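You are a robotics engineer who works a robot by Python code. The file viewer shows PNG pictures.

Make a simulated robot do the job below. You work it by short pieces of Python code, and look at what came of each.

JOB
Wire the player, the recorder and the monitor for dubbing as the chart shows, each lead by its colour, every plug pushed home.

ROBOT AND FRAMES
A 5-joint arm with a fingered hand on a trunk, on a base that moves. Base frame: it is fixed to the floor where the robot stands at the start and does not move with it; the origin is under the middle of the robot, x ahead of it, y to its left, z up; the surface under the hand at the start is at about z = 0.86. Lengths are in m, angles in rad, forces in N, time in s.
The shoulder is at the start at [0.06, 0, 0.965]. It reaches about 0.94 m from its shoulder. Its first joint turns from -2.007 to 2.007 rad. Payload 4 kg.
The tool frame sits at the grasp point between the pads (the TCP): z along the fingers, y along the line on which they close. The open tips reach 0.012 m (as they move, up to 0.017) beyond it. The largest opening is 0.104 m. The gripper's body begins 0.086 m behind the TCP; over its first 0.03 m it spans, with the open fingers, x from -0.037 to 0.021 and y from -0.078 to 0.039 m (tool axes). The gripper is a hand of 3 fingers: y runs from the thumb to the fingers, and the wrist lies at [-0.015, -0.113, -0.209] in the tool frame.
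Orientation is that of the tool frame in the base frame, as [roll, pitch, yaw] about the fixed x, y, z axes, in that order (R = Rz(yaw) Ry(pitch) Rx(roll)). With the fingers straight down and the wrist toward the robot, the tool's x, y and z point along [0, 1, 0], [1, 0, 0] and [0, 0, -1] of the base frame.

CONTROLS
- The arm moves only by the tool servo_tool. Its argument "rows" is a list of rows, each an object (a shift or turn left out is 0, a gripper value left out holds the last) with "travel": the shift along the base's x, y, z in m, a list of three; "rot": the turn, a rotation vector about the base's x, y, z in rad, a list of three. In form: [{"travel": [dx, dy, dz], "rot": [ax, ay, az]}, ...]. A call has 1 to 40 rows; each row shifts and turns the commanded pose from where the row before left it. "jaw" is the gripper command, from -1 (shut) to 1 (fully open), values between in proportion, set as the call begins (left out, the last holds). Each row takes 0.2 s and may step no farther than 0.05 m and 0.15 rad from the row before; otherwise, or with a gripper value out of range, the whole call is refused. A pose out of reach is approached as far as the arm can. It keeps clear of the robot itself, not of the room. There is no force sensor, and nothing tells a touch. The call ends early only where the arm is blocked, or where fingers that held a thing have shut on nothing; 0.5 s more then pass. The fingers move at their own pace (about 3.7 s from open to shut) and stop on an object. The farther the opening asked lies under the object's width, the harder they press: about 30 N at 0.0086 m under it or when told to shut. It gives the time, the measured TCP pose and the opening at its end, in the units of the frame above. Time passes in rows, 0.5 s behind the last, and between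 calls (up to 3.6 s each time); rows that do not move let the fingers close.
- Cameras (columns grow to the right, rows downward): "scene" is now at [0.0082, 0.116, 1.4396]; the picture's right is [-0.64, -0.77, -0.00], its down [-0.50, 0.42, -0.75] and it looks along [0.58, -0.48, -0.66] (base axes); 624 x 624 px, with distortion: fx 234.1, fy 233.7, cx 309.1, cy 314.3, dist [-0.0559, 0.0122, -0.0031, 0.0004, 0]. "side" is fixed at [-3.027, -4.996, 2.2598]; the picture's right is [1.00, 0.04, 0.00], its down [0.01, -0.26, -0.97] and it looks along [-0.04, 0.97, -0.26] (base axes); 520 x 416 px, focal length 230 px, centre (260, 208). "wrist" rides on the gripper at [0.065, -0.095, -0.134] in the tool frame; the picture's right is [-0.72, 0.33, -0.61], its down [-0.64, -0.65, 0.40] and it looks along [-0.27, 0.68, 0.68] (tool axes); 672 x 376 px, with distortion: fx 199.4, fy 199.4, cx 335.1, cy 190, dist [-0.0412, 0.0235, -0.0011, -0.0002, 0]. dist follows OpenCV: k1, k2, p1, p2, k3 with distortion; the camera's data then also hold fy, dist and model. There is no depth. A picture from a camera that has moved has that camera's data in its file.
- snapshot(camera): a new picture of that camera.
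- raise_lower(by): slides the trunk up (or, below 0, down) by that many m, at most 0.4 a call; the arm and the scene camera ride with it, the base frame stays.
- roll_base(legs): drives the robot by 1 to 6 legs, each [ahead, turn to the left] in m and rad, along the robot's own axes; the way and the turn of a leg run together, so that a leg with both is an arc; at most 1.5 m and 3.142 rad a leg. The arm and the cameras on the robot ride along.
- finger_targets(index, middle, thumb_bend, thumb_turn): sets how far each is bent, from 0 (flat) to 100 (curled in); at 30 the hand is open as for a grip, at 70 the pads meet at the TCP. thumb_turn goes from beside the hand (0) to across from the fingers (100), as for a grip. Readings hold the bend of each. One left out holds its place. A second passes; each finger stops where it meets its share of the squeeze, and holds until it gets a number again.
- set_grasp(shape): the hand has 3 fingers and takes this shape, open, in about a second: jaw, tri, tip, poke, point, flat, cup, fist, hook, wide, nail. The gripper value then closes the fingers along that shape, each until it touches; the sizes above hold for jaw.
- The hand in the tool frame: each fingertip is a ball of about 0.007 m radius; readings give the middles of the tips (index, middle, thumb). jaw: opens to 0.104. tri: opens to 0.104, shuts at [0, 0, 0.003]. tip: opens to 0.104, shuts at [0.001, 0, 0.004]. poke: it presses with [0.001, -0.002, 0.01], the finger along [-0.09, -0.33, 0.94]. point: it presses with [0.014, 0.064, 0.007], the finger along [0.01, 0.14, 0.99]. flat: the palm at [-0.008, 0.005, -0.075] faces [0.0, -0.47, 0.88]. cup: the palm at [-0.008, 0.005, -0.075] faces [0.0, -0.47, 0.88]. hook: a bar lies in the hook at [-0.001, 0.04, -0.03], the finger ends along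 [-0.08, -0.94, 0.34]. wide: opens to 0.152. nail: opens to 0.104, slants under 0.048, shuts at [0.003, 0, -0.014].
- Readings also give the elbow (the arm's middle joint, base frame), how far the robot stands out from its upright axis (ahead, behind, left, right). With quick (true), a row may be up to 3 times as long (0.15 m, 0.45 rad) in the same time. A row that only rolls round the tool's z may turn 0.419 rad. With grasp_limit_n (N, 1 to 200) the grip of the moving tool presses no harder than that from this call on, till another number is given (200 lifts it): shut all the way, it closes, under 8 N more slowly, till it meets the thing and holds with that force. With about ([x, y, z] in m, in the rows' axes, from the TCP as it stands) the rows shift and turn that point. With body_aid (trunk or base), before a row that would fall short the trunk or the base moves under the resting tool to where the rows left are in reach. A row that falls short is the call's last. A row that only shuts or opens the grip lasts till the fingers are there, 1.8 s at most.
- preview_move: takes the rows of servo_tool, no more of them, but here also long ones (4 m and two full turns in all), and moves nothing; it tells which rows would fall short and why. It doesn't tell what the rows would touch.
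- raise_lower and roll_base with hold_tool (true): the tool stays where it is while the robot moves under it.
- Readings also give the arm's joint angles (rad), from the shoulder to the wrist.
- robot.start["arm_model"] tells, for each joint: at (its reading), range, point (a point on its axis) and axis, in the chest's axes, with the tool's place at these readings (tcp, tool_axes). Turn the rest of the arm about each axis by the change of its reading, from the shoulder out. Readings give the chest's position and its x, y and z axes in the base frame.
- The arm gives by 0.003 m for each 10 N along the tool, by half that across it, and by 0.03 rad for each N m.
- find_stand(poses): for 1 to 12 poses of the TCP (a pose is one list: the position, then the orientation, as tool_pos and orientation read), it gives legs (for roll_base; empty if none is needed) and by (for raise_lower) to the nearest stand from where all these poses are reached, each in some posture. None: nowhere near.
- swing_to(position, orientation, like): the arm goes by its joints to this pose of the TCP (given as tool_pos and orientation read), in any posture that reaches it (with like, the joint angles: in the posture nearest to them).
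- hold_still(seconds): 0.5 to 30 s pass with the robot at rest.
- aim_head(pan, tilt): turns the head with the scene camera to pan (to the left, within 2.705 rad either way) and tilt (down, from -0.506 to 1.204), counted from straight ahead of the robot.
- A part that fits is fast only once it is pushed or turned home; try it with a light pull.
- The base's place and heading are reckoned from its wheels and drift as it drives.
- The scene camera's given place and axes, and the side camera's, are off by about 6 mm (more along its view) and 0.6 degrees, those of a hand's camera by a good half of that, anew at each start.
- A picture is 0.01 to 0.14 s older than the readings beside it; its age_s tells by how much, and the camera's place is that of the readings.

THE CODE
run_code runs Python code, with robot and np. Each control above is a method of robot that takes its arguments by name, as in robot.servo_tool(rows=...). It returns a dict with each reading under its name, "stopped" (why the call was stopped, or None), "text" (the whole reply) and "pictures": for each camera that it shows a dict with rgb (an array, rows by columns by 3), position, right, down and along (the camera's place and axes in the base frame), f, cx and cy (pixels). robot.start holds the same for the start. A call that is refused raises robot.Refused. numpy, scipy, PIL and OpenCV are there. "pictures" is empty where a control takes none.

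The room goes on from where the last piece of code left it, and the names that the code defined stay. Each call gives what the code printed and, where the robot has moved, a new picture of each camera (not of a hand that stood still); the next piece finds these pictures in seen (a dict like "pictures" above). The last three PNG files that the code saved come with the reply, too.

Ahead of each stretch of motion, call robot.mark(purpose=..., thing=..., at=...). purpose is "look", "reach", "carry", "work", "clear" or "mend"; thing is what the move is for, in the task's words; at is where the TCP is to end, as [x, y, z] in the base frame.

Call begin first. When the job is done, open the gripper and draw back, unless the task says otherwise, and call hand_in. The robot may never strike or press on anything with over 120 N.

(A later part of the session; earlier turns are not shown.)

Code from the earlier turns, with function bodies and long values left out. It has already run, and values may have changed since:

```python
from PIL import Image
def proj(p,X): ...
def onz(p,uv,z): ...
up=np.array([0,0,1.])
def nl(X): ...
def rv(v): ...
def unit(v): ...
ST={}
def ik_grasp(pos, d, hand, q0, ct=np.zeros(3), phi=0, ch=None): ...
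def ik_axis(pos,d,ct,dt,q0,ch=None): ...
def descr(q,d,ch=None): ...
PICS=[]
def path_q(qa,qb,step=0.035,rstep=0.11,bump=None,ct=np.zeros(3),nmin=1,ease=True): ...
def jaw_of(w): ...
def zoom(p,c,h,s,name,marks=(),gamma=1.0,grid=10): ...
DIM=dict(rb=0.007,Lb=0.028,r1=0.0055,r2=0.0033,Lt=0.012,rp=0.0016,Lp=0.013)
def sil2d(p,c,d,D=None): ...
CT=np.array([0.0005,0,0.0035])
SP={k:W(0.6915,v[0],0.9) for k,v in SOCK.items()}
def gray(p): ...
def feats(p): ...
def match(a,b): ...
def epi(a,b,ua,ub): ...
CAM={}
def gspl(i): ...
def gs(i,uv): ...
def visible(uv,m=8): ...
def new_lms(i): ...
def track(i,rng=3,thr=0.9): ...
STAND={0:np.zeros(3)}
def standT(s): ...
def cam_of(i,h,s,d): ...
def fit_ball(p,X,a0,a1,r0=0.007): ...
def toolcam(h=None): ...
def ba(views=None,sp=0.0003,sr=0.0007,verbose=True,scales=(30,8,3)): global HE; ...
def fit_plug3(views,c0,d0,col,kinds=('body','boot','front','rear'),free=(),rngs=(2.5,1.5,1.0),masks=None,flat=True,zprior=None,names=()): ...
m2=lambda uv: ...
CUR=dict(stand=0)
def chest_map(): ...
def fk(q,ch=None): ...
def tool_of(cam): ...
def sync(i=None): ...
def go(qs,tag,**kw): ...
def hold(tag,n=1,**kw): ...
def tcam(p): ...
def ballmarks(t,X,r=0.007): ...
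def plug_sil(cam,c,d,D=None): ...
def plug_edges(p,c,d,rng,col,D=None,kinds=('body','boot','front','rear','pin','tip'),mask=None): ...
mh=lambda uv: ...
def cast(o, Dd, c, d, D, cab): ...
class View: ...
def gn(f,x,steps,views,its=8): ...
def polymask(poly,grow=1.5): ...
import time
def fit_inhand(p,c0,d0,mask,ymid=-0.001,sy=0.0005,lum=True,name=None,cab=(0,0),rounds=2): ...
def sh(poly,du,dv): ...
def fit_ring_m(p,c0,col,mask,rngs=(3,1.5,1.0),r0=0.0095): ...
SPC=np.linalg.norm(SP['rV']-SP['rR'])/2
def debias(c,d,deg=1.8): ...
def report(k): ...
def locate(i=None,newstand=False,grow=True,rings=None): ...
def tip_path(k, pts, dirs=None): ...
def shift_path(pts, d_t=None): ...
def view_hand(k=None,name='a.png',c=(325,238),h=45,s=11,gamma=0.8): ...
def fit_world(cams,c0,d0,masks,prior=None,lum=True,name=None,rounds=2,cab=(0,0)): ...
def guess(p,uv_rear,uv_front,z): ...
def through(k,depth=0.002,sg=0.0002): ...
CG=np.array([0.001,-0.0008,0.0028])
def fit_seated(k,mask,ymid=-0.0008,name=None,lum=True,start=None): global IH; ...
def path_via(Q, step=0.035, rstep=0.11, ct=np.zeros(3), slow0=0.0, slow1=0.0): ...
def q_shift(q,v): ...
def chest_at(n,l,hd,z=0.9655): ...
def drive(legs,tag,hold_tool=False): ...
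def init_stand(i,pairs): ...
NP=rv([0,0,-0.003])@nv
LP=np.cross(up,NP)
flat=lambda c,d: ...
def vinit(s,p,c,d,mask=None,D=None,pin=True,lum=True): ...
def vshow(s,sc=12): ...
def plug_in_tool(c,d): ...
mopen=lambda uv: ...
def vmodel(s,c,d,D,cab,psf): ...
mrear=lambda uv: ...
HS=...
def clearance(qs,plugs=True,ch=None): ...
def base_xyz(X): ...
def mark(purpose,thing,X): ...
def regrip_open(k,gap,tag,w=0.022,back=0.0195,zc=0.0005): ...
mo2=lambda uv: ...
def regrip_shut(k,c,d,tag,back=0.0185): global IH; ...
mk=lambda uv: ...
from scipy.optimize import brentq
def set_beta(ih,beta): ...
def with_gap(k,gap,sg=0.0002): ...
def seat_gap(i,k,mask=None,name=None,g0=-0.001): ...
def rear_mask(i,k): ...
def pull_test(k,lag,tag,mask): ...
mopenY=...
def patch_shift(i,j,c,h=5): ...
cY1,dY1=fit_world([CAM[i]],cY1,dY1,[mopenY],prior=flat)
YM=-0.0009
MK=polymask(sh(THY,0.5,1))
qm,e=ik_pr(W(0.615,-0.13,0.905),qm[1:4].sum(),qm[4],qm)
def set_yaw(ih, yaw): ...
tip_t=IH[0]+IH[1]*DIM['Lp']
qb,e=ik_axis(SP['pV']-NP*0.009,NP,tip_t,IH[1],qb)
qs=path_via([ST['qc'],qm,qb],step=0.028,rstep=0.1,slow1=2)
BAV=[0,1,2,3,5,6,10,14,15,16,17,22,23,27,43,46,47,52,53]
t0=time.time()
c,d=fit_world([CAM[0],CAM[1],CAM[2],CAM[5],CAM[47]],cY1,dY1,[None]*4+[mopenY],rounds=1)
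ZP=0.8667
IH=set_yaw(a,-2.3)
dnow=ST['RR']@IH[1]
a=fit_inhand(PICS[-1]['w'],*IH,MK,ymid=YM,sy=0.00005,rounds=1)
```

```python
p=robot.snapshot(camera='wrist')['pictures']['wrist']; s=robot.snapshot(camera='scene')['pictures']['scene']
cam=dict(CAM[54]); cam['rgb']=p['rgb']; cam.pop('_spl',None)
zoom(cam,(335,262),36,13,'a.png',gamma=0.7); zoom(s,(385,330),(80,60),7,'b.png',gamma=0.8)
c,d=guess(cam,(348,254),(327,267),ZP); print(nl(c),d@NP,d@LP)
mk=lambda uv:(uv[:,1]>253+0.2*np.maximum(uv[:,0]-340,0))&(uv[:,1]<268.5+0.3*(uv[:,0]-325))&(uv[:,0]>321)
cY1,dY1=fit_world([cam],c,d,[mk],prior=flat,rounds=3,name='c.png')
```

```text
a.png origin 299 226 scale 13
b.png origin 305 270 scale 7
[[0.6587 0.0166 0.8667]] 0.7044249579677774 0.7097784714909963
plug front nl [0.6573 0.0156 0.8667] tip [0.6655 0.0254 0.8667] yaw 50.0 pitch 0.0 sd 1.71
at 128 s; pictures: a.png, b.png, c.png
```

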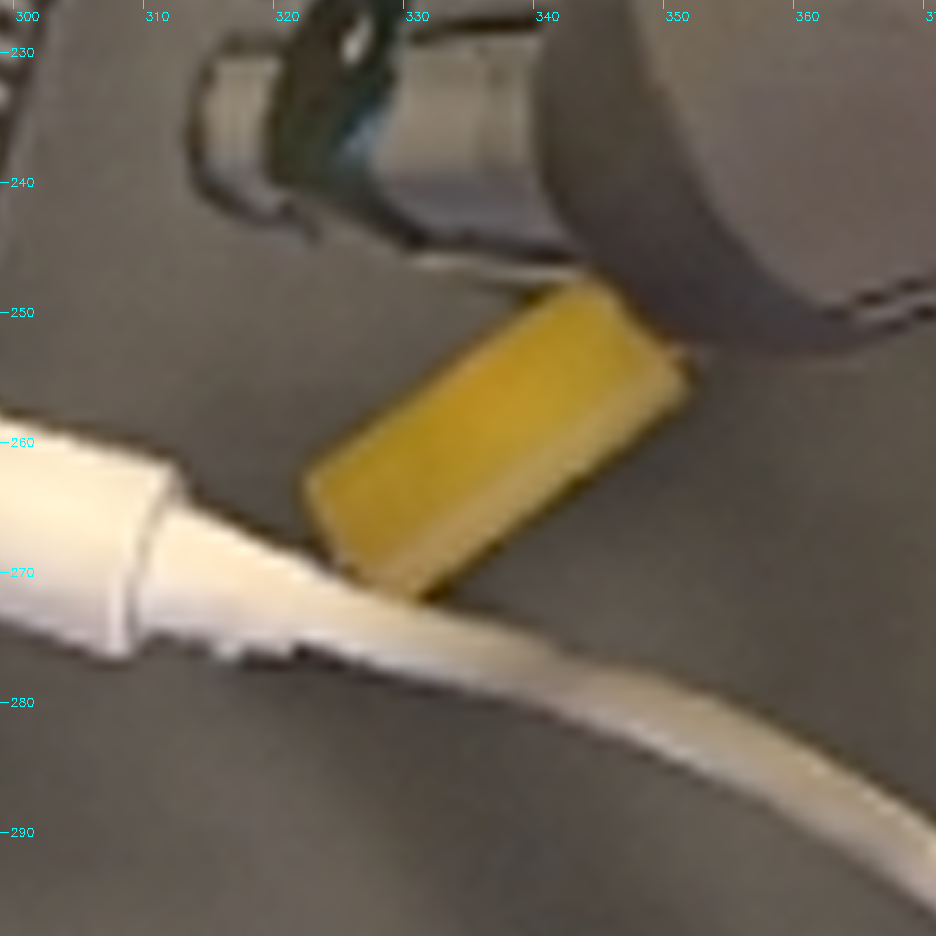

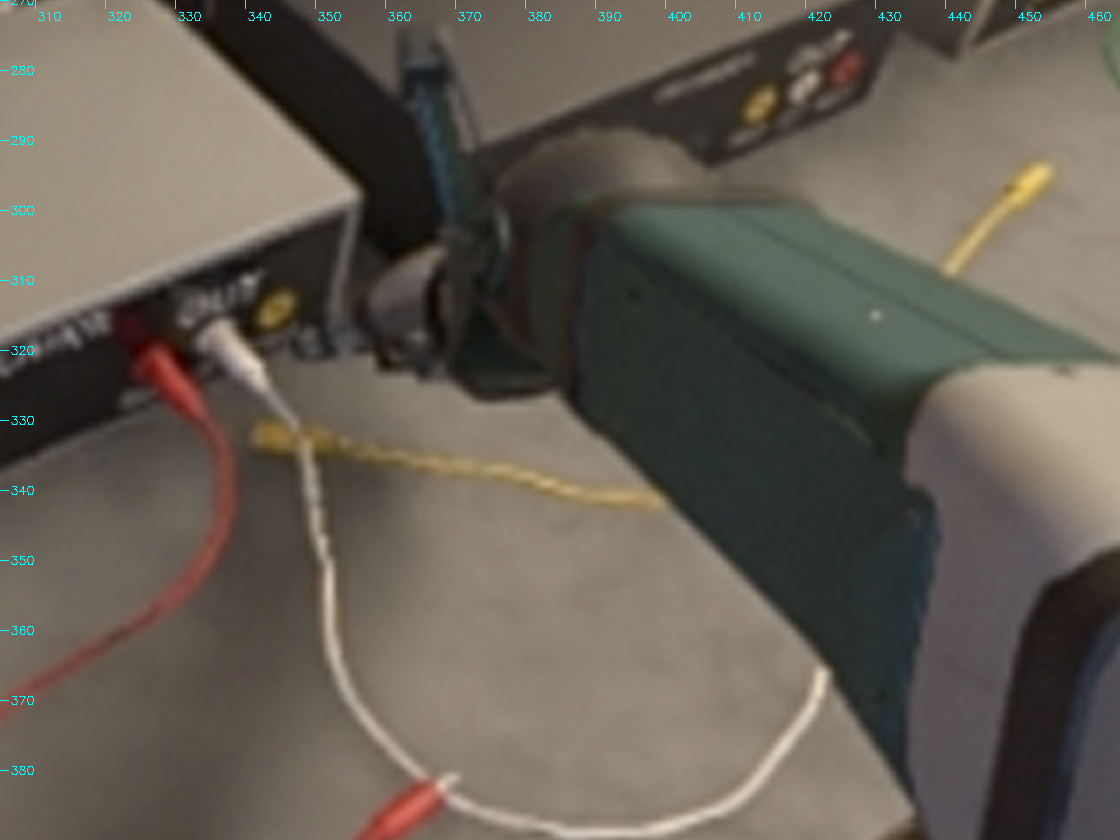

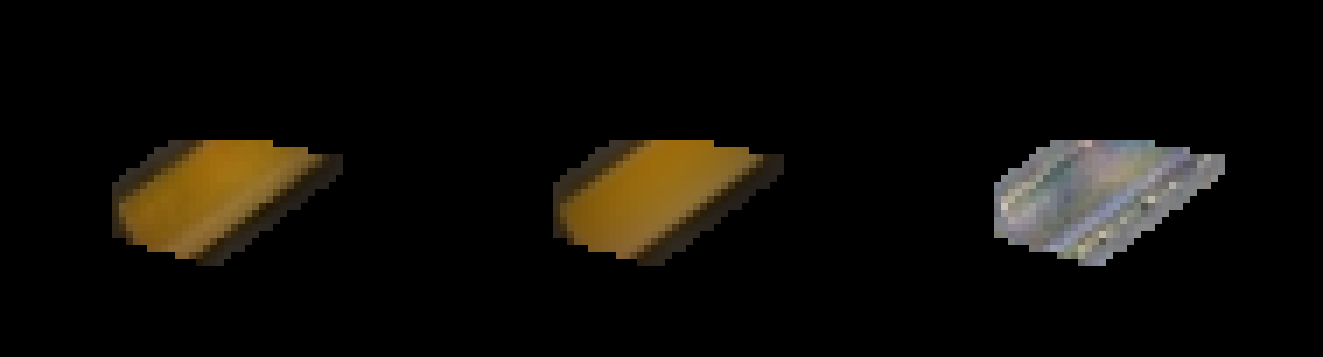

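```python
def scene_map(s):
    M,t=standT(STAND[CUR['stand']]); q=dict(s); q['position']=M@s['position']+t
    for k in('right','down','along'): q[k]=M@s[k]
    return q
sm=scene_map(s); print(proj(sm,SP['pV']),nl(onz(sm,[(342,332),(352,333),(365,336),(378,338),(397,341)],ZP-0.003)))
dg=rv([0,0,np.radians(-5)])@dY1
G=cY1-dY1*0.018; G[2]=ZP+0.007
q3,e=ik_grasp(G,dg,1,np.array([-1.1,0.5,1.7,0.3,0.4]),ct=CT); print(e,descr(q3,dg))
q2=q_shift(q3,-dY1*0.025+up*0.004); qa=ST['qc']; q1=q_shift(0.85*qa+0.15*q2,-NP*0.018-LP*0.014+up*0.003)
qs=path_via([qa,q1,q2,q3],step=0.012,rstep=0.11,slow1=1); clearance(qs)
for q in qs[::2]:
    p,R=fk(q); print(nl(p+HS[[10,11,12],:3]@R.T).ravel())
```

```text
[[345.6063 311.2785]] [[ 0.6497  0.0226  0.8637]
 [ 0.6306 -0.0023  0.8637]
 [ 0.6004 -0.0302  0.8637]
 [ 0.5738 -0.0602  0.8637]
 [ 0.5351 -0.1032  0.8637]]
4.459876912221716e-12 q=[-1.104  0.555  1.578  0.32   0.409] beta=14.7 phi=-0.0 cam=[0.5981 0.0886 1.0231]
clear mm: {'player': (22, 'i2', 14), 'table': (20, 'i1', 14), 'pL': (14, 't0', 0), 'pR': (35, 't1', 14)} rows 14
[ 0.66   -0.0095  0.909   0.647  -0.005   0.9296  0.6301 -0.0043  0.9533]
[ 0.6377 -0.0201  0.9074  0.6249 -0.0152  0.928   0.6086 -0.0141  0.9522]
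[ 0.6336 -0.0194  0.9029  0.6209 -0.0143  0.9235  0.6056 -0.0131  0.9482]
[ 0.6292 -0.0176  0.895   0.6165 -0.0122  0.9156  0.6024 -0.0105  0.941 ]
[ 0.6252 -0.0151  0.8865  0.6125 -0.0094  0.907   0.5995 -0.0067  0.9329]
[ 0.6224 -0.0116  0.8798  0.6097 -0.0056  0.9001  0.5971 -0.0023  0.9262]
[ 0.6244 -0.0046  0.8763  0.6116  0.0012  0.8966  0.5991  0.0045  0.9227]
[0.6375 0.0092 0.8741 0.6245 0.0147 0.8944 0.6119 0.0176 0.9205]
at 128 s; pictures: none, as the robot has not moved
```

```python
mark('mend','yellow plug, fallen on the table',G)
r=go(qs,'Y1 again',jaw=jaw_of(0.023),grasp_limit_n=8)
IH=plug_in_tool(cY1,dY1); view_hand(c=(320,220))
```

```text
[55 Y1 again] t=131.1 stopped=None p=[ 0.6202 -0.182   0.8764] q=[-1.105  0.557  1.58   0.319  0.408] w=0.0215 bend=[61.0, 93.0, 62.0, 100.0] tips=[[0.0005, 0.0182, 0.004], [-0.0089, -0.0033, -0.047], [0.0001, -0.0201, 0.0029]] cp=[0.1385 0.3077 0.9645]
   located 55 26 lms ['pV'] med err 0.24 dev [ 0.48 -0.8  -0.22  0.1  -0.02  0.81]
   pose err mm (n,l,z) [-0.4  -0.59  0.08] mrad [1.3 1.3 0.5]
plug in tool: pinch [-1.3  -0.06 10.34] front 18.7 beta 14.6 yaw -5.0 tips above axis 7.08
a.png origin 275 175 scale 11
at 131 s; pictures: scene, wrist, side, a.png
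```

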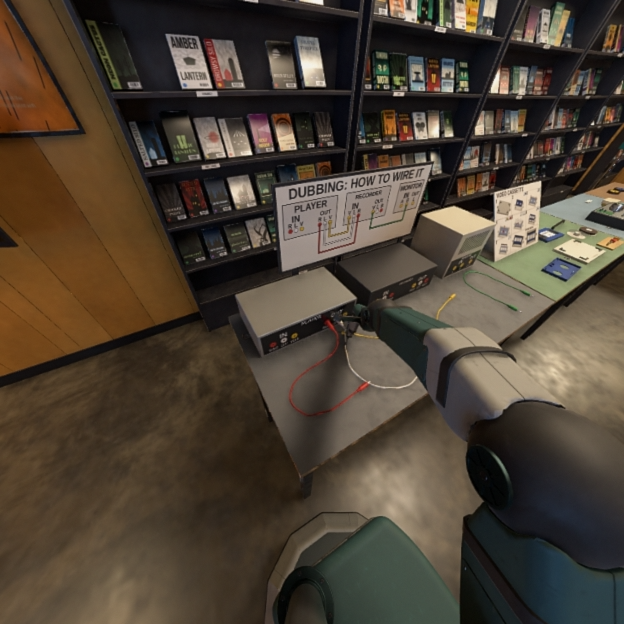

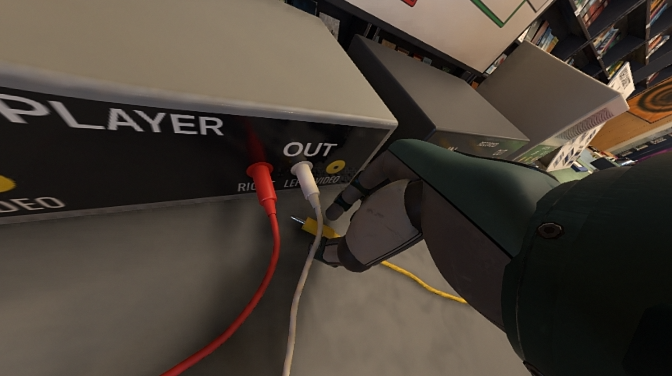

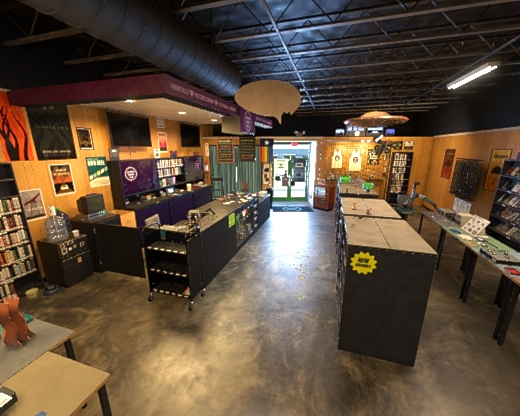

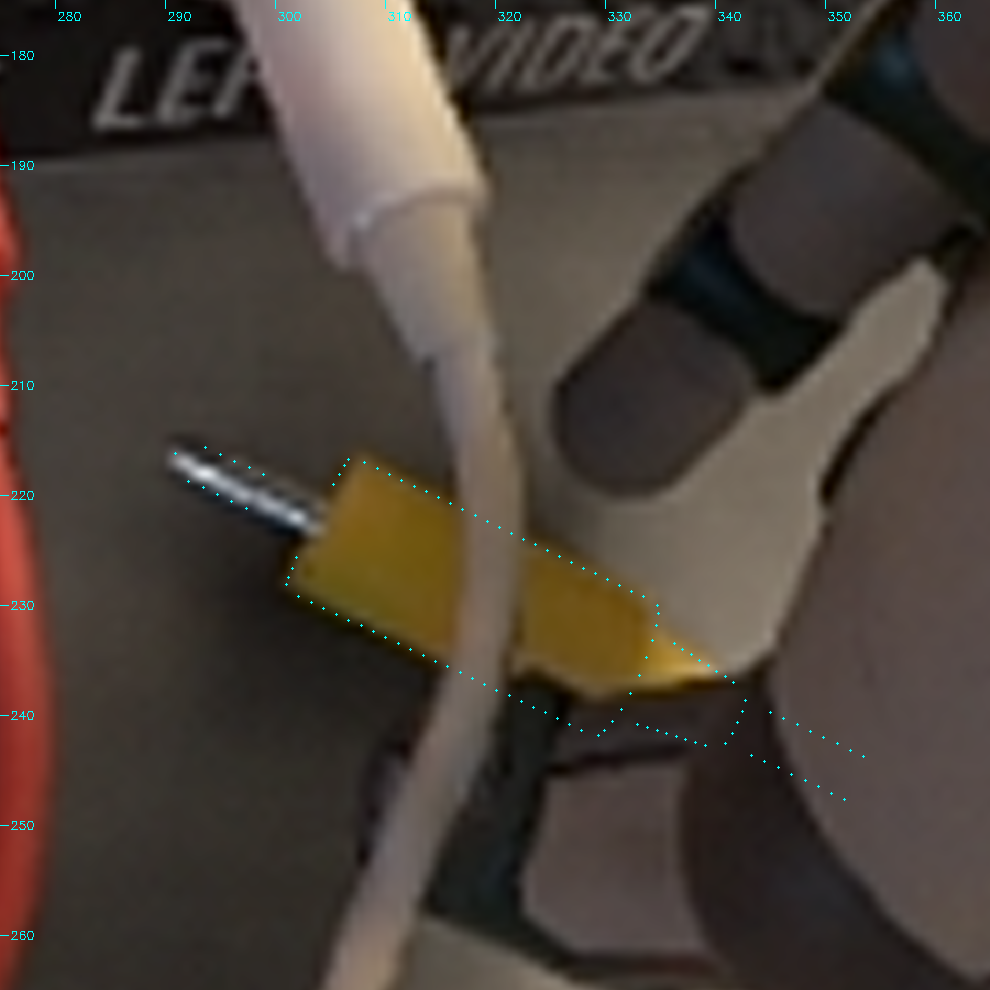

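```python
import inspect
print(ST['qc'],ST['w'],ST['tips'],CT,CG,DIM)
print(nl(cY1),dY1,dg)
view_hand
```

```text
[-1.1034  0.556   1.5761  0.3231  0.4084] 0.0215 [[ 0.0005  0.0182  0.004 ]
 [-0.0089 -0.0033 -0.047 ]
 [ 0.0001 -0.0201  0.0029]] [0.0005 0.     0.0035] [ 0.001  -0.0008  0.0028] {'rb': 0.00595, 'Lb': 0.028, 'r1': 0.004, 'r2': 0.0027, 'Lt': 0.01, 'rp': 0.0015, 'Lp': 0.0128, 'rc': 0.00193}
[[0.6573 0.0156 0.8667]] [0.8207 0.5714 0.    ] [0.8674 0.4977 0.    ]
at 131 s; pictures: none, as the robot has not moved
```

```python
i=len(PICS)-1
ih=plug_in_tool(cY1,dY1)
zoom(CAM[i],(325,238),60,8,'a.png',marks=sil2d(CAM[i],cY1,dY1)[0],gamma=0.8)
Image.fromarray(PICS[i]['w']['rgb']).resize((1344,752),Image.BICUBIC).save('b.png')
Image.fromarray(PICS[i]['s']['rgb']).resize((1248,1248),Image.BICUBIC).save('c.png')
print(descr(ST['qc'],dY1))
```

```text
plug in tool: pinch [-1.3  -0.06 10.34] front 18.7 beta 14.6 yaw -5.0 tips above axis 7.08
a.png origin 265 178 scale 8
q=[-1.103  0.556  1.576  0.323  0.408] beta=14.6 phi=0.1 cam=[0.5979 0.0878 1.0233]
at 131 s; pictures: a.png, b.png, c.png
```

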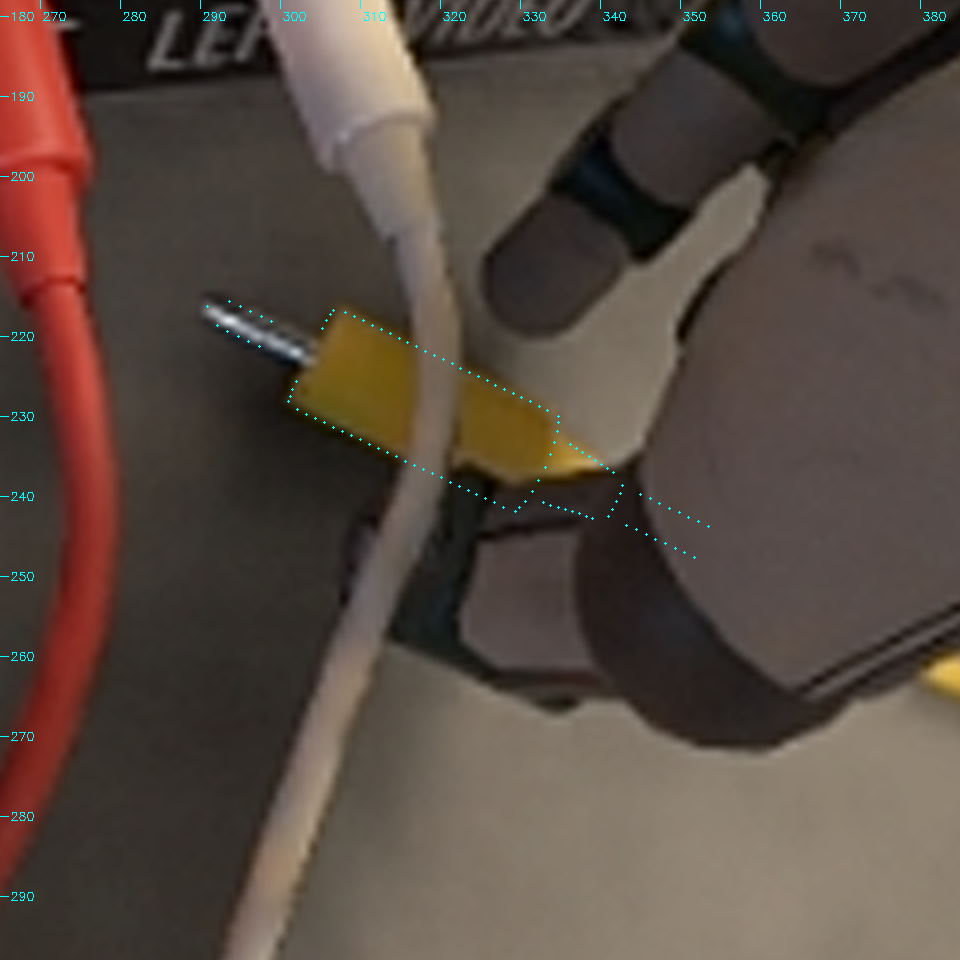

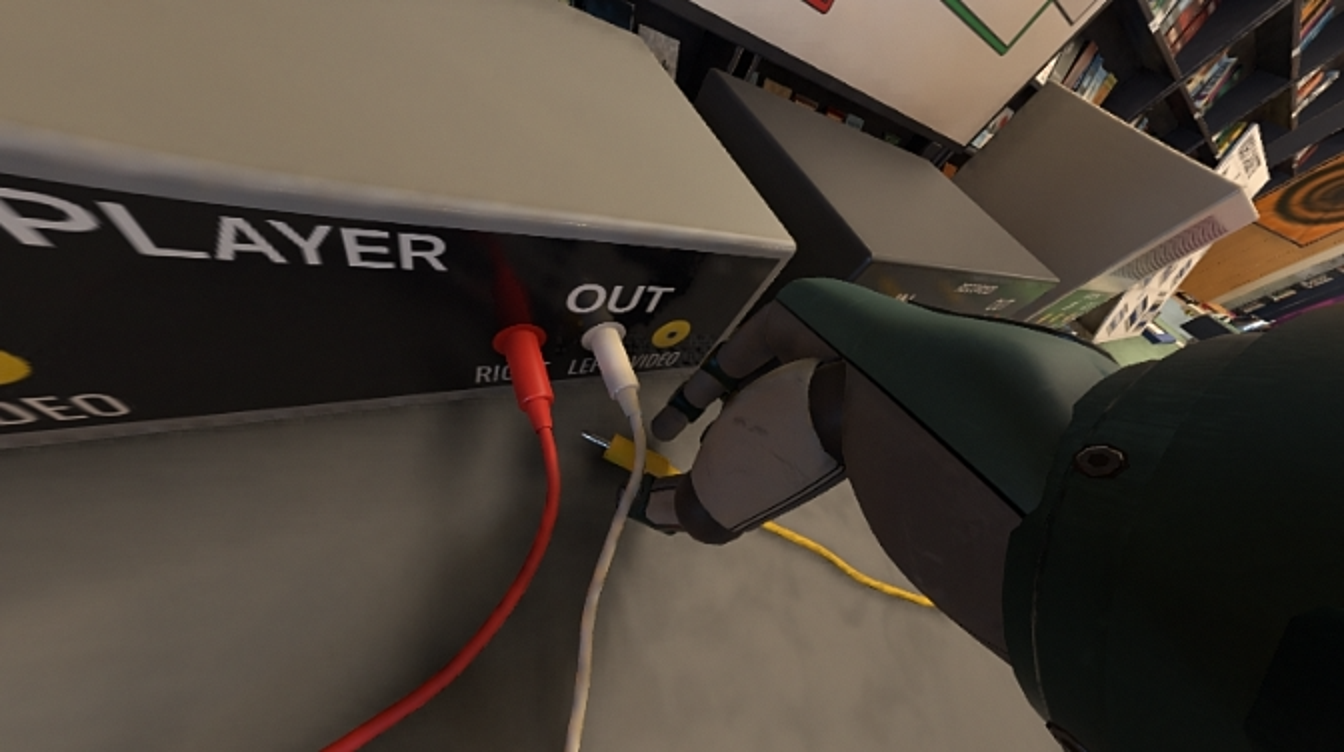

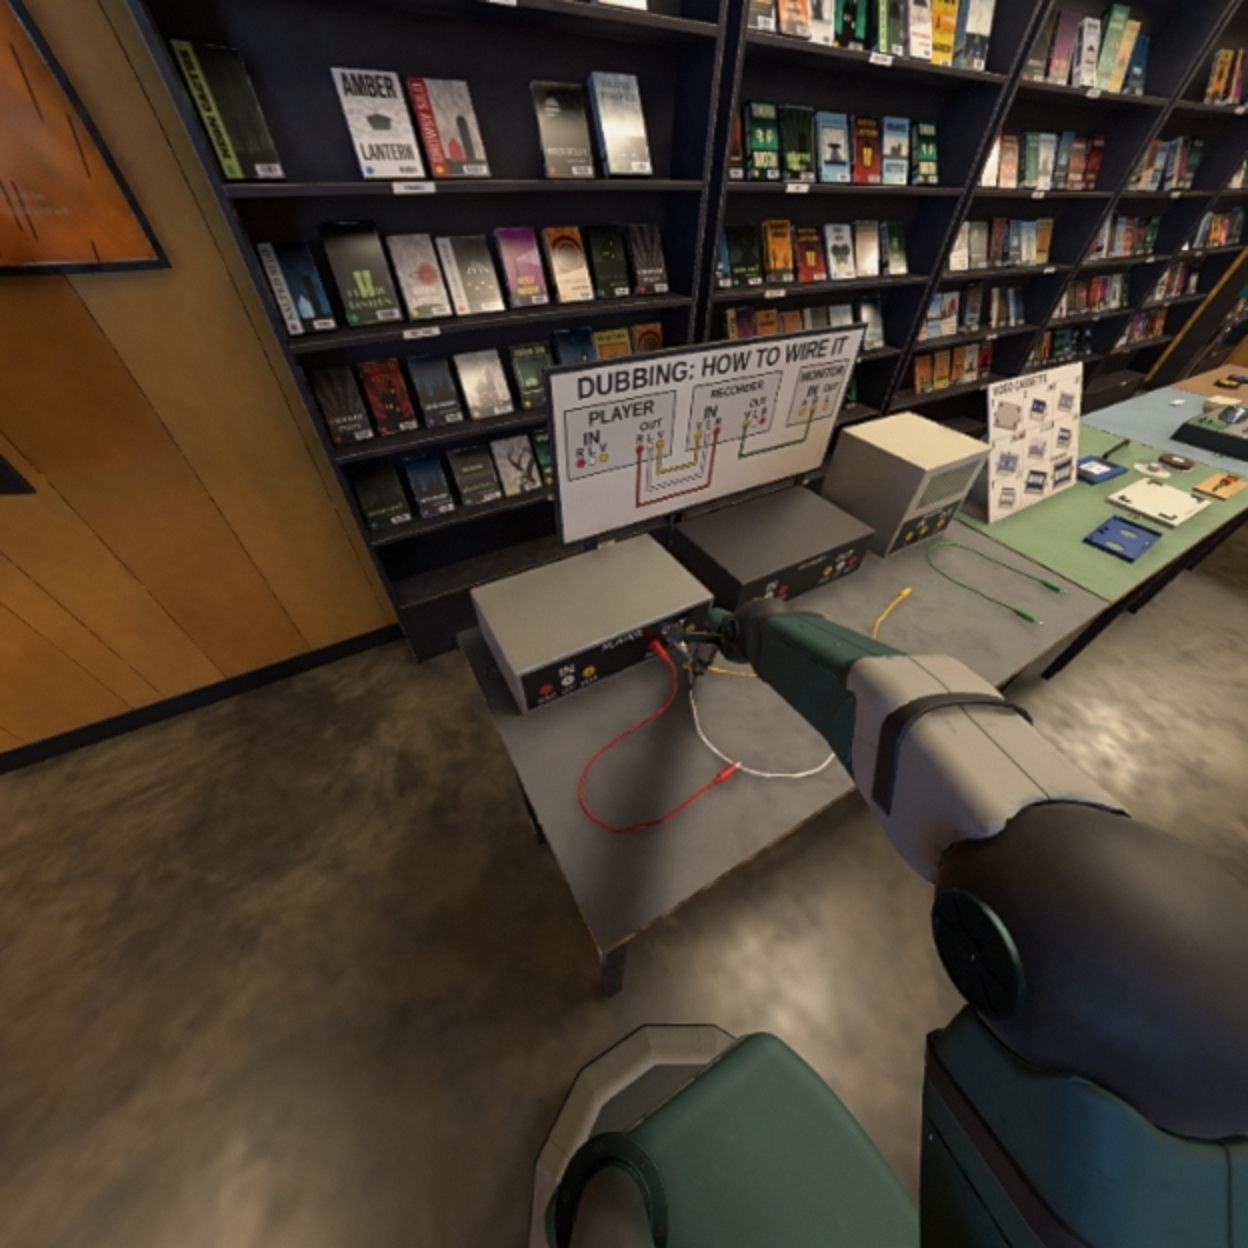

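```python
pos=cY1-dY1*0.0182; pos[2]=ZP+0.003
qg,e=ik_grasp(pos,dg,+1,ST['qc'],ct=CT); print(e,descr(qg,dY1))
qs=path_q(ST['qc'],qg,step=0.003,ct=CT); clearance(qs)
mark('mend','yellow lead',fk(qg)[0])
r=go(qs,'Y1 down again')
ih=plug_in_tool(cY1,dY1)
r=hold('Y1 shut again',1,jaw=-1,grasp_limit_n=8)
ih=plug_in_tool(cY1,dY1)
i=len(PICS)-1
zoom(CAM[i],(325,238),60,8,'a.png',marks=sil2d(CAM[i],cY1,dY1)[0],gamma=0.8)
```

```text
1.115072627166002e-08 q=[-1.104  0.561  1.582  0.31   0.41 ] beta=14.7 phi=0.0 cam=[0.5979 0.0883 1.0191]
clear mm: {'player': (22, 'i2', 2), 'table': (16, 'i1', 2), 'pL': (20, 't1', 0), 'pR': (36, 't1', 0)} rows 2
[56 Y1 down again] t=132.0 stopped=None p=[ 0.6221 -0.1805  0.8722] q=[-1.107  0.562  1.581  0.311  0.412] w=0.0215 bend=[61.0, 93.0, 62.0, 100.0] tips=[[0.0005, 0.0182, 0.004], [-0.0089, -0.0033, -0.047], [0.0001, -0.0201, 0.0029]] cp=[0.1386 0.3077 0.9645]
   located 56 54 lms ['pV'] med err 0.23 dev [-0.24 -1.15  0.62 -0.02 -1.2   1.75]
   pose err mm (n,l,z) [0.84 0.65 0.24] mrad [0.6 0.4 0.4]
plug in tool: pinch [-0.34 -0.22  6.62] front 17.2 beta 14.7 yaw -5.0 tips above axis 3.24
[57 Y1 shut again] t=133.5 stopped=None p=[ 0.6211 -0.1829  0.8743] q=[-1.107  0.562  1.581  0.311  0.412] w=0.0006 bend=[67.0, 97.0, 70.0, 100.0] tips=[[0.0015, 0.0092, 0.0043], [-0.0092, -0.0035, -0.0525], [-0.0012, -0.0111, 0.0039]] cp=[0.1385 0.3078 0.9645]
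   located 57 60 lms ['pV'] med err 0.22 dev [-0.38 -0.59  0.85  1.18 -0.31  1.4 ]
plug in tool: pinch [-0.56 -0.11  7.51] front 17.5 beta 14.7 yaw -5.0 tips above axis 4.15
a.png origin 265 178 scale 8
at 133 s; pictures: scene, wrist, side, a.png
```

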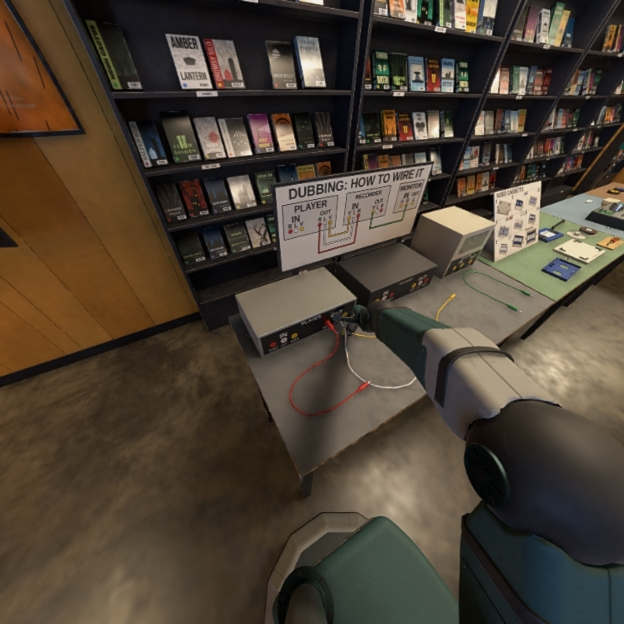

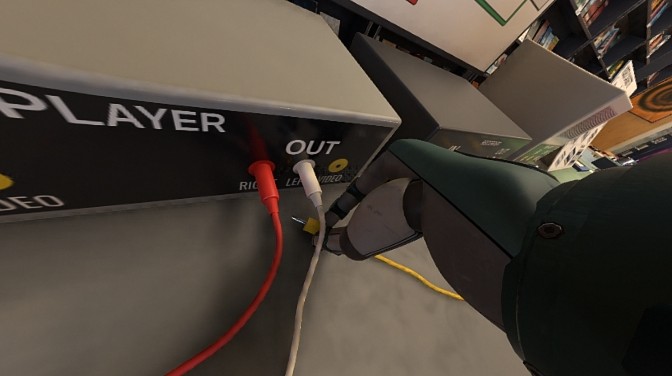

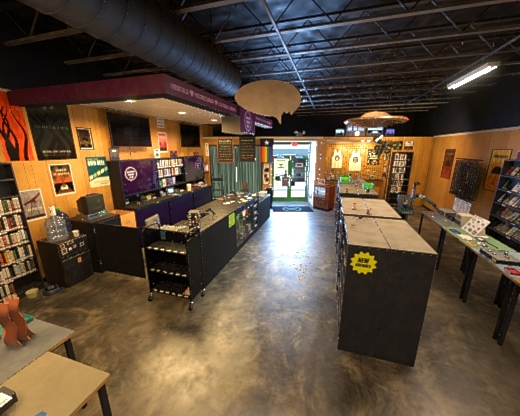

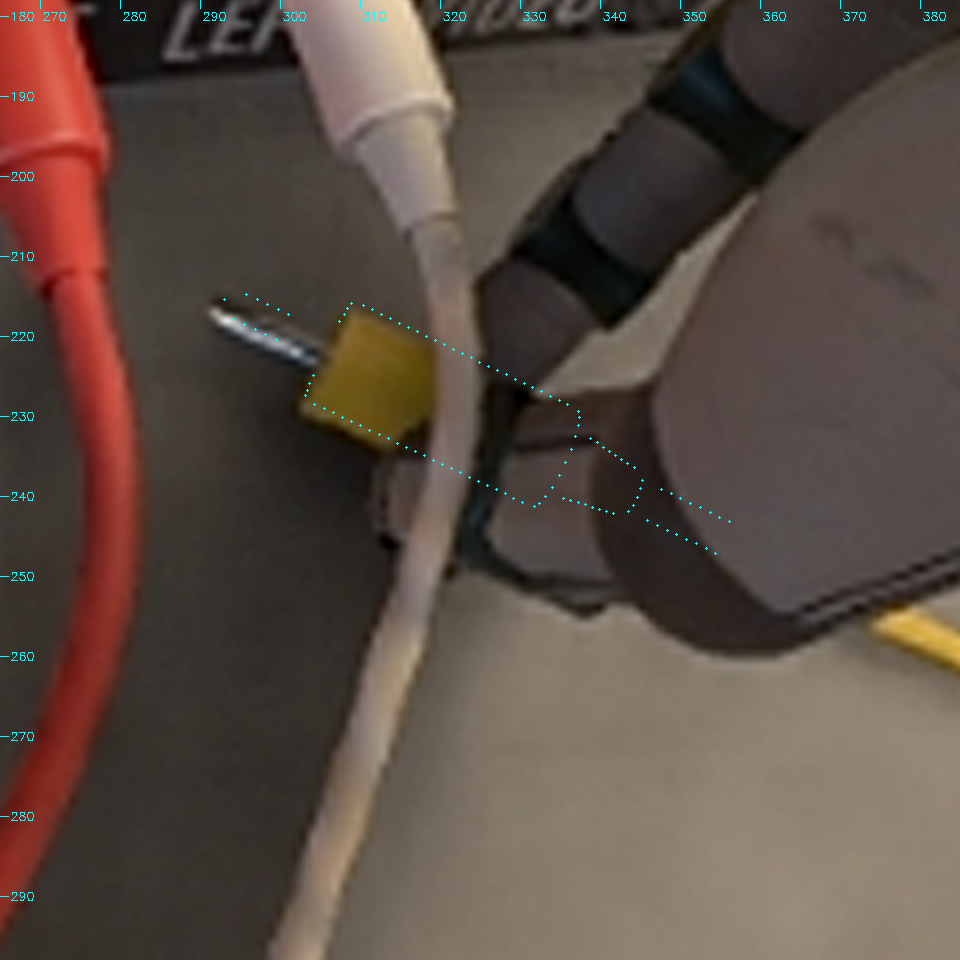

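```python
for i,P in enumerate(PICS):
    t=np.array(P['tips'])*1e3
    if P['width']<0.015: print(i,P['tag'].ljust(24),'w %.1f'%(P['width']*1e3),'idx',t[0],'th',t[2],'sep %.1f'%np.linalg.norm(t[0]-t[2]))
print(r['text'])
```

```text
4 W1 shut                  w 5.7 idx [1.4 8.3 3.7] th [-1.5 -9.5  2.5] sep 18.1
5 W1 lift                  w 5.6 idx [1.4 8.3 3.7] th [ -0.4 -11.2   2.4] sep 19.6
6 W1 pre                   w 5.6 idx [1.4 8.3 3.7] th [  1.3 -10.9   3.6] sep 19.2
7 W1 near                  w 5.6 idx [1.4 8.3 3.7] th [  1.3 -10.9   3.6] sep 19.2
8 W1 half                  w 5.2 idx [1.4 8.3 3.7] th [  0.6 -10.2   2.5] sep 18.6
9 W1 home                  w 0.1 idx [1.3 4.2 3.5] th [ 1.  -5.5  3.3] sep 9.7
11 W1 regrip shut           w 4.1 idx [1.3 9.5 4.3] th [ -0.3 -10.8   3.2] sep 20.4
12 W1 home2                 w 4.5 idx [1.3 9.5 4.3] th [ 2.2 -9.5  2.4] sep 19.1
13 W1 home3                 w 4.6 idx [1.3 9.5 4.3] th [ 2.2 -9.5  2.4] sep 19.1
14 W1 pull                  w 6.4 idx [ 1.2 11.4  3.9] th [ -0.5 -12.2   2.8] sep 23.7
19 R1 shut                  w 5.0 idx [6.1 8.4 4.1] th [-2.7 -9.3  1.7] sep 19.9
22 R1 shut2                 w 7.7 idx [ 1.6 10.4  4. ] th [ 0.9 -9.7  2.6] sep 20.2
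23 R1 pre                   w 7.6 idx [ 1.6 10.4  4. ] th [ 0.9 -9.7  2.6] sep 20.2
24 R1 near                  w 7.6 idx [ 1.6 10.4  4. ] th [ 0.9 -9.7  2.6] sep 20.2
25 R1 half                  w 7.6 idx [ 1.6 10.4  4. ] th [  0.6 -10.1   2.7] sep 20.6
26 R1 push1                 w 3.4 idx [1.2 9.3 2.2] th [ 2.5 -2.6  2. ] sep 12.0
28 R1 regrip shut           w 5.7 idx [3.  2.5 2.2] th [-1.1 -5.6  0.9] sep 9.2
29 R1 straighten            w 2.3 idx [2.9 2.2 2.7] th [-2.4 -5.6  1.5] sep 9.5
30 R1 laid                  w 0.0 idx [ 3.8 -9.1 -1.4] th [-5.9  3.1 -1.8] sep 15.6
33 R1 shut3                 w 6.6 idx [1.3 8.7 3.9] th [  0.1 -12.4   3.1] sep 21.1
34 R1 pre3                  w 6.3 idx [1.3 8.7 3.9] th [  1.6 -12.1   3.2] sep 20.8
35 R1 near3                 w 6.3 idx [1.3 8.7 3.9] th [  1.6 -12.1   3.2] sep 20.8
36 R1 half3                 w 5.8 idx [1.3 8.7 3.9] th [  1.6 -12.1   3.2] sep 20.8
37 R1 nudge                 w 5.9 idx [1.4 9.3 3.7] th [  1.6 -12.1   3.2] sep 21.4
39 R1 regrip shut3          w 12.2 idx [ 1.3 11.5  2.6] th [  1.1 -11.3   1.8] sep 22.8
41 R1 regrip shut4          w 9.8 idx [ 0.4 10.3  3.8] th [ -0.6 -11.8   2.5] sep 22.2
42 R1 push                  w 6.7 idx [1.6 8.5 3.8] th [  0.5 -10.6   2.6] sep 19.2
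43 R1 home                  w 5.8 idx [1.6 8.5 3.8] th [  1.5 -11.4   2.1] sep 20.0
44 R1 home2                 w 5.6 idx [1.6 8.4 4. ] th [  3.  -11.1   2.6] sep 19.6
45 R1 pull                  w 7.3 idx [ 1.3 10.   4.5] th [  1.  -12.4   3. ] sep 22.5
51 Y1 shut                  w 5.7 idx [0.7 8.9 3.5] th [ -0.5 -10.8   2.3] sep 19.8
52 Y1 lift                  w 4.2 idx [0.  8.2 3.5] th [ -0.5 -10.8   2.3] sep 19.0
53 Y1 pre                   w 5.0 idx [1.3 8.3 3.8] th [  0.7 -10.7   2.7] sep 19.0
54 Y1 near                  w 0.0 idx [1.1 6.  4.7] th [ 0.1 -5.4  2.6] sep 11.6
57 Y1 shut again            w 0.6 idx [1.5 9.2 4.3] th [ -1.2 -11.1   3.9] sep 20.5
time: 133.5
tool_pos: [0.6211, -0.1829, 0.8743]
orientation: [-3.141, -0.257, 0.492]
gripper_width: 0.0006
shape: tip
bend: [67.0, 97.0, 70.0, 100.0]
fingertips: [[0.0015, 0.0092, 0.0043], [-0.0092, -0.0035, -0.0525], [-0.0012, -0.0111, 0.0039]]
joint angles: [-1.107, 0.562, 0.0, 1.581, 0.0, 0.311, 0.412]
elbow: [0.2758, 0.1027, 1.2328]
joints allow a turn about the tool's z of: [0.0, 0.0]
trunk travel left (down, up): [-0.478, 0.512]
robot x, y, heading: [0.139, 0.3064, -1.858]
stands out: [0.39, 0.286, 0.629, 0.326]
chest position: [0.1385, 0.3078, 0.9645]
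chest axes: [[-0.2858, -0.9583, 0.0], [0.9583, -0.2858, 0.0], [0.0, 0.0, 1.0]]
head pan, tilt: [1.049, 0.798]
at 133 s; pictures: none, as the robot has not moved
```

```python
r2=robot.snapshot(camera='wrist'); print(r2['text'][:600])
ims=[zoom(PICS[j]['w'],(330,232),40,7,None,gamma=0.65) for j in (51,53,56,57)]
Image.fromarray(np.vstack([np.hstack(ims[:2]),np.hstack(ims[2:])])).save('a.png')
zoom(r2['pictures']['wrist'],(330,232),40,12,'b.png',gamma=0.6);
```

```text
taken
b.png origin 290 192 scale 12
at 133 s; pictures: a.png, b.png
```

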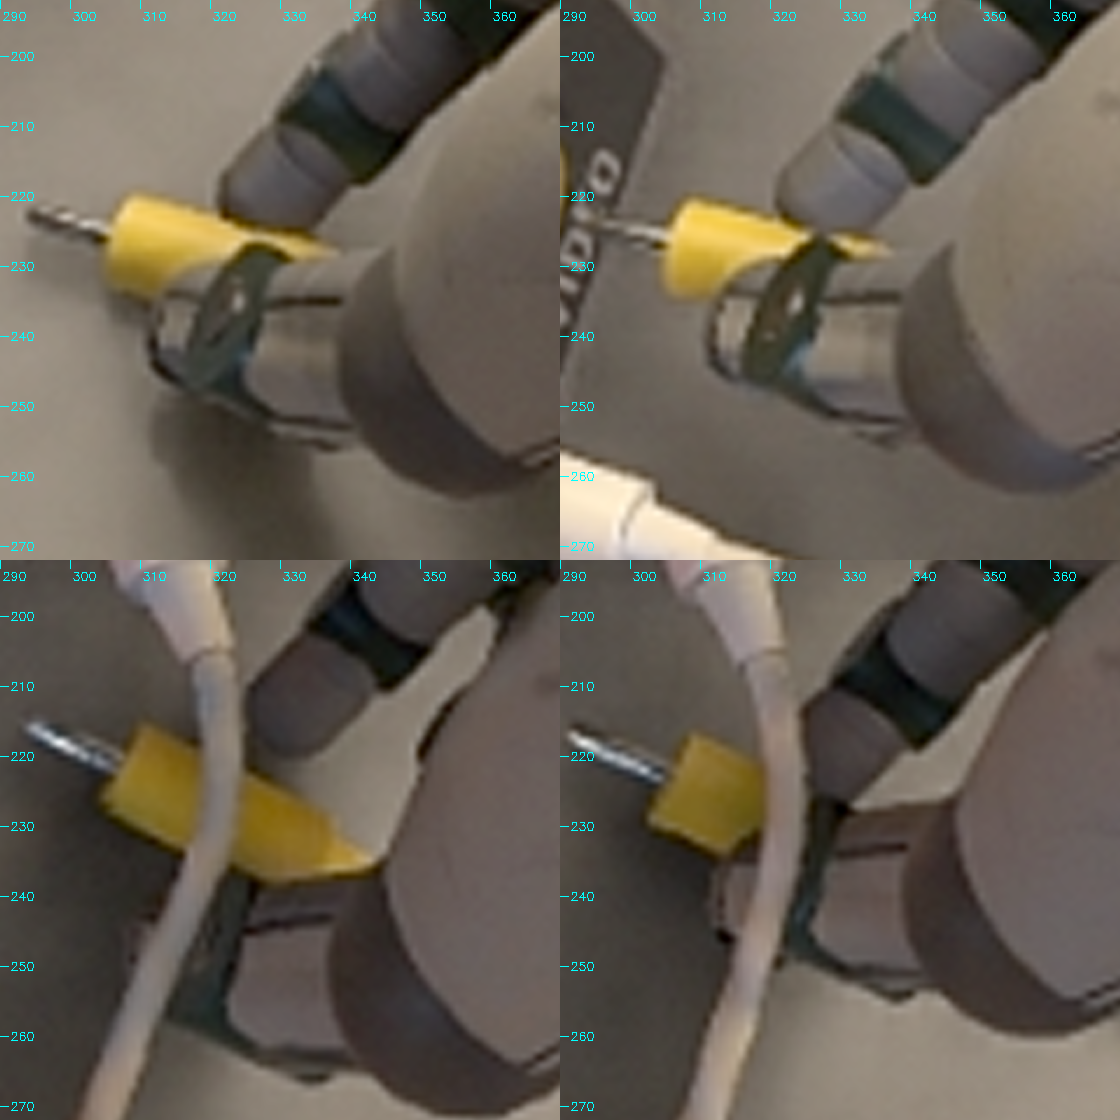

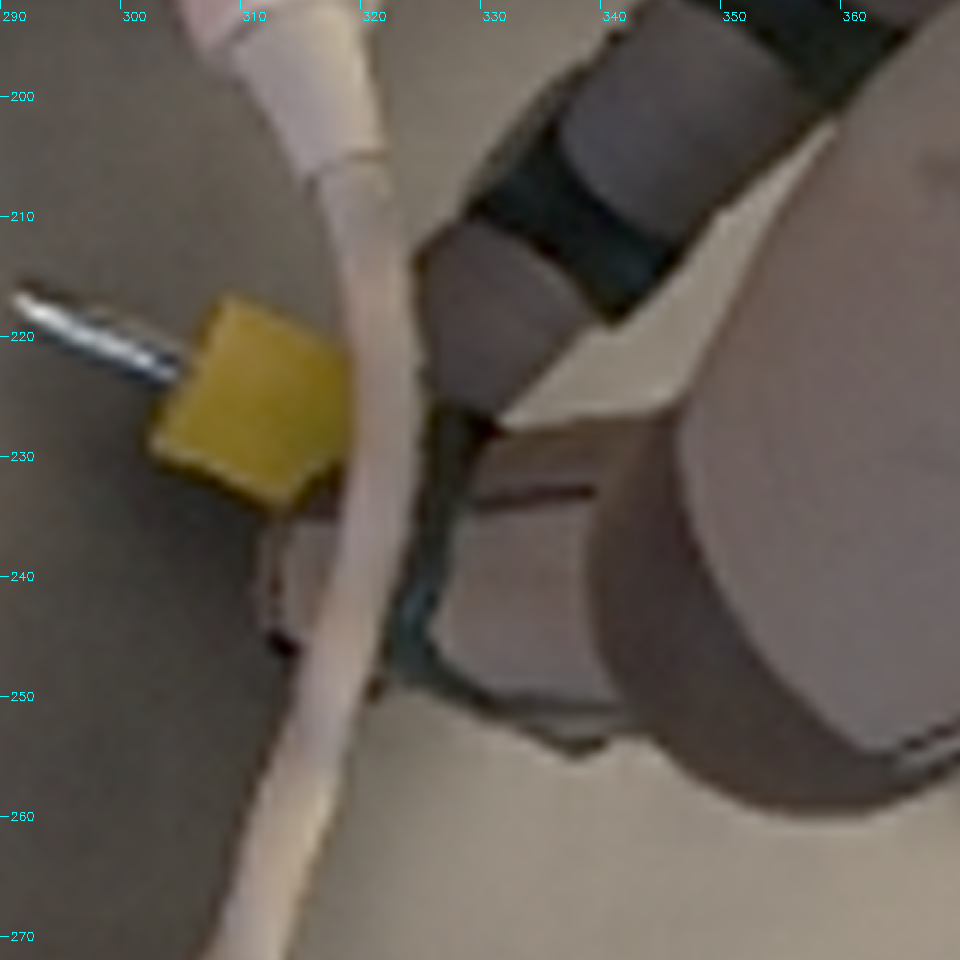

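```python
q0=ST['qc']
q1=q_shift(q0,up*0.003); q2=q_shift(q0,up*0.007-dY1*0.012); q3=q_shift(q0,up*0.010-dY1*0.03)
qs=path_via([q0,q1,q2,q3],step=0.008,slow0=0.6); clearance(qs)
mark('carry','yellow lead',SP['pV']-NP*0.038)
r=go(qs,'Y1 back out')
i=len(PICS)-1
zoom(PICS[i]['w'],(325,232),45,11,'a.png',gamma=0.7);
```

```text
clear mm: {'player': (21, 'i2', 0), 'table': (17, 'i1', 0), 'pL': (19, 't1', 1), 'pR': (35, 't1', 1)} rows 5
[58 Y1 back out] t=134.9 stopped=None p=[ 0.5976 -0.1977  0.884 ] q=[-1.063  0.529  1.607  0.312  0.414] w=0.0005 bend=[67.0, 100.0, 70.0, 100.0] tips=[[0.0009, 0.0085, 0.0037], [-0.0085, -0.0027, -0.058], [-0.0012, -0.0111, 0.0039]] cp=[0.1387 0.3077 0.9644]
   located 58 43 lms ['pV'] med err 0.17 dev [ 0.14 -0.36  0.33 -0.89 -1.59  0.35]
   pose err mm (n,l,z) [ 1.05  0.63 -0.45] mrad [-1.1 -4.3 -1.4]
a.png origin 280 187 scale 11
at 135 s; pictures: scene, wrist, side, a.png
```

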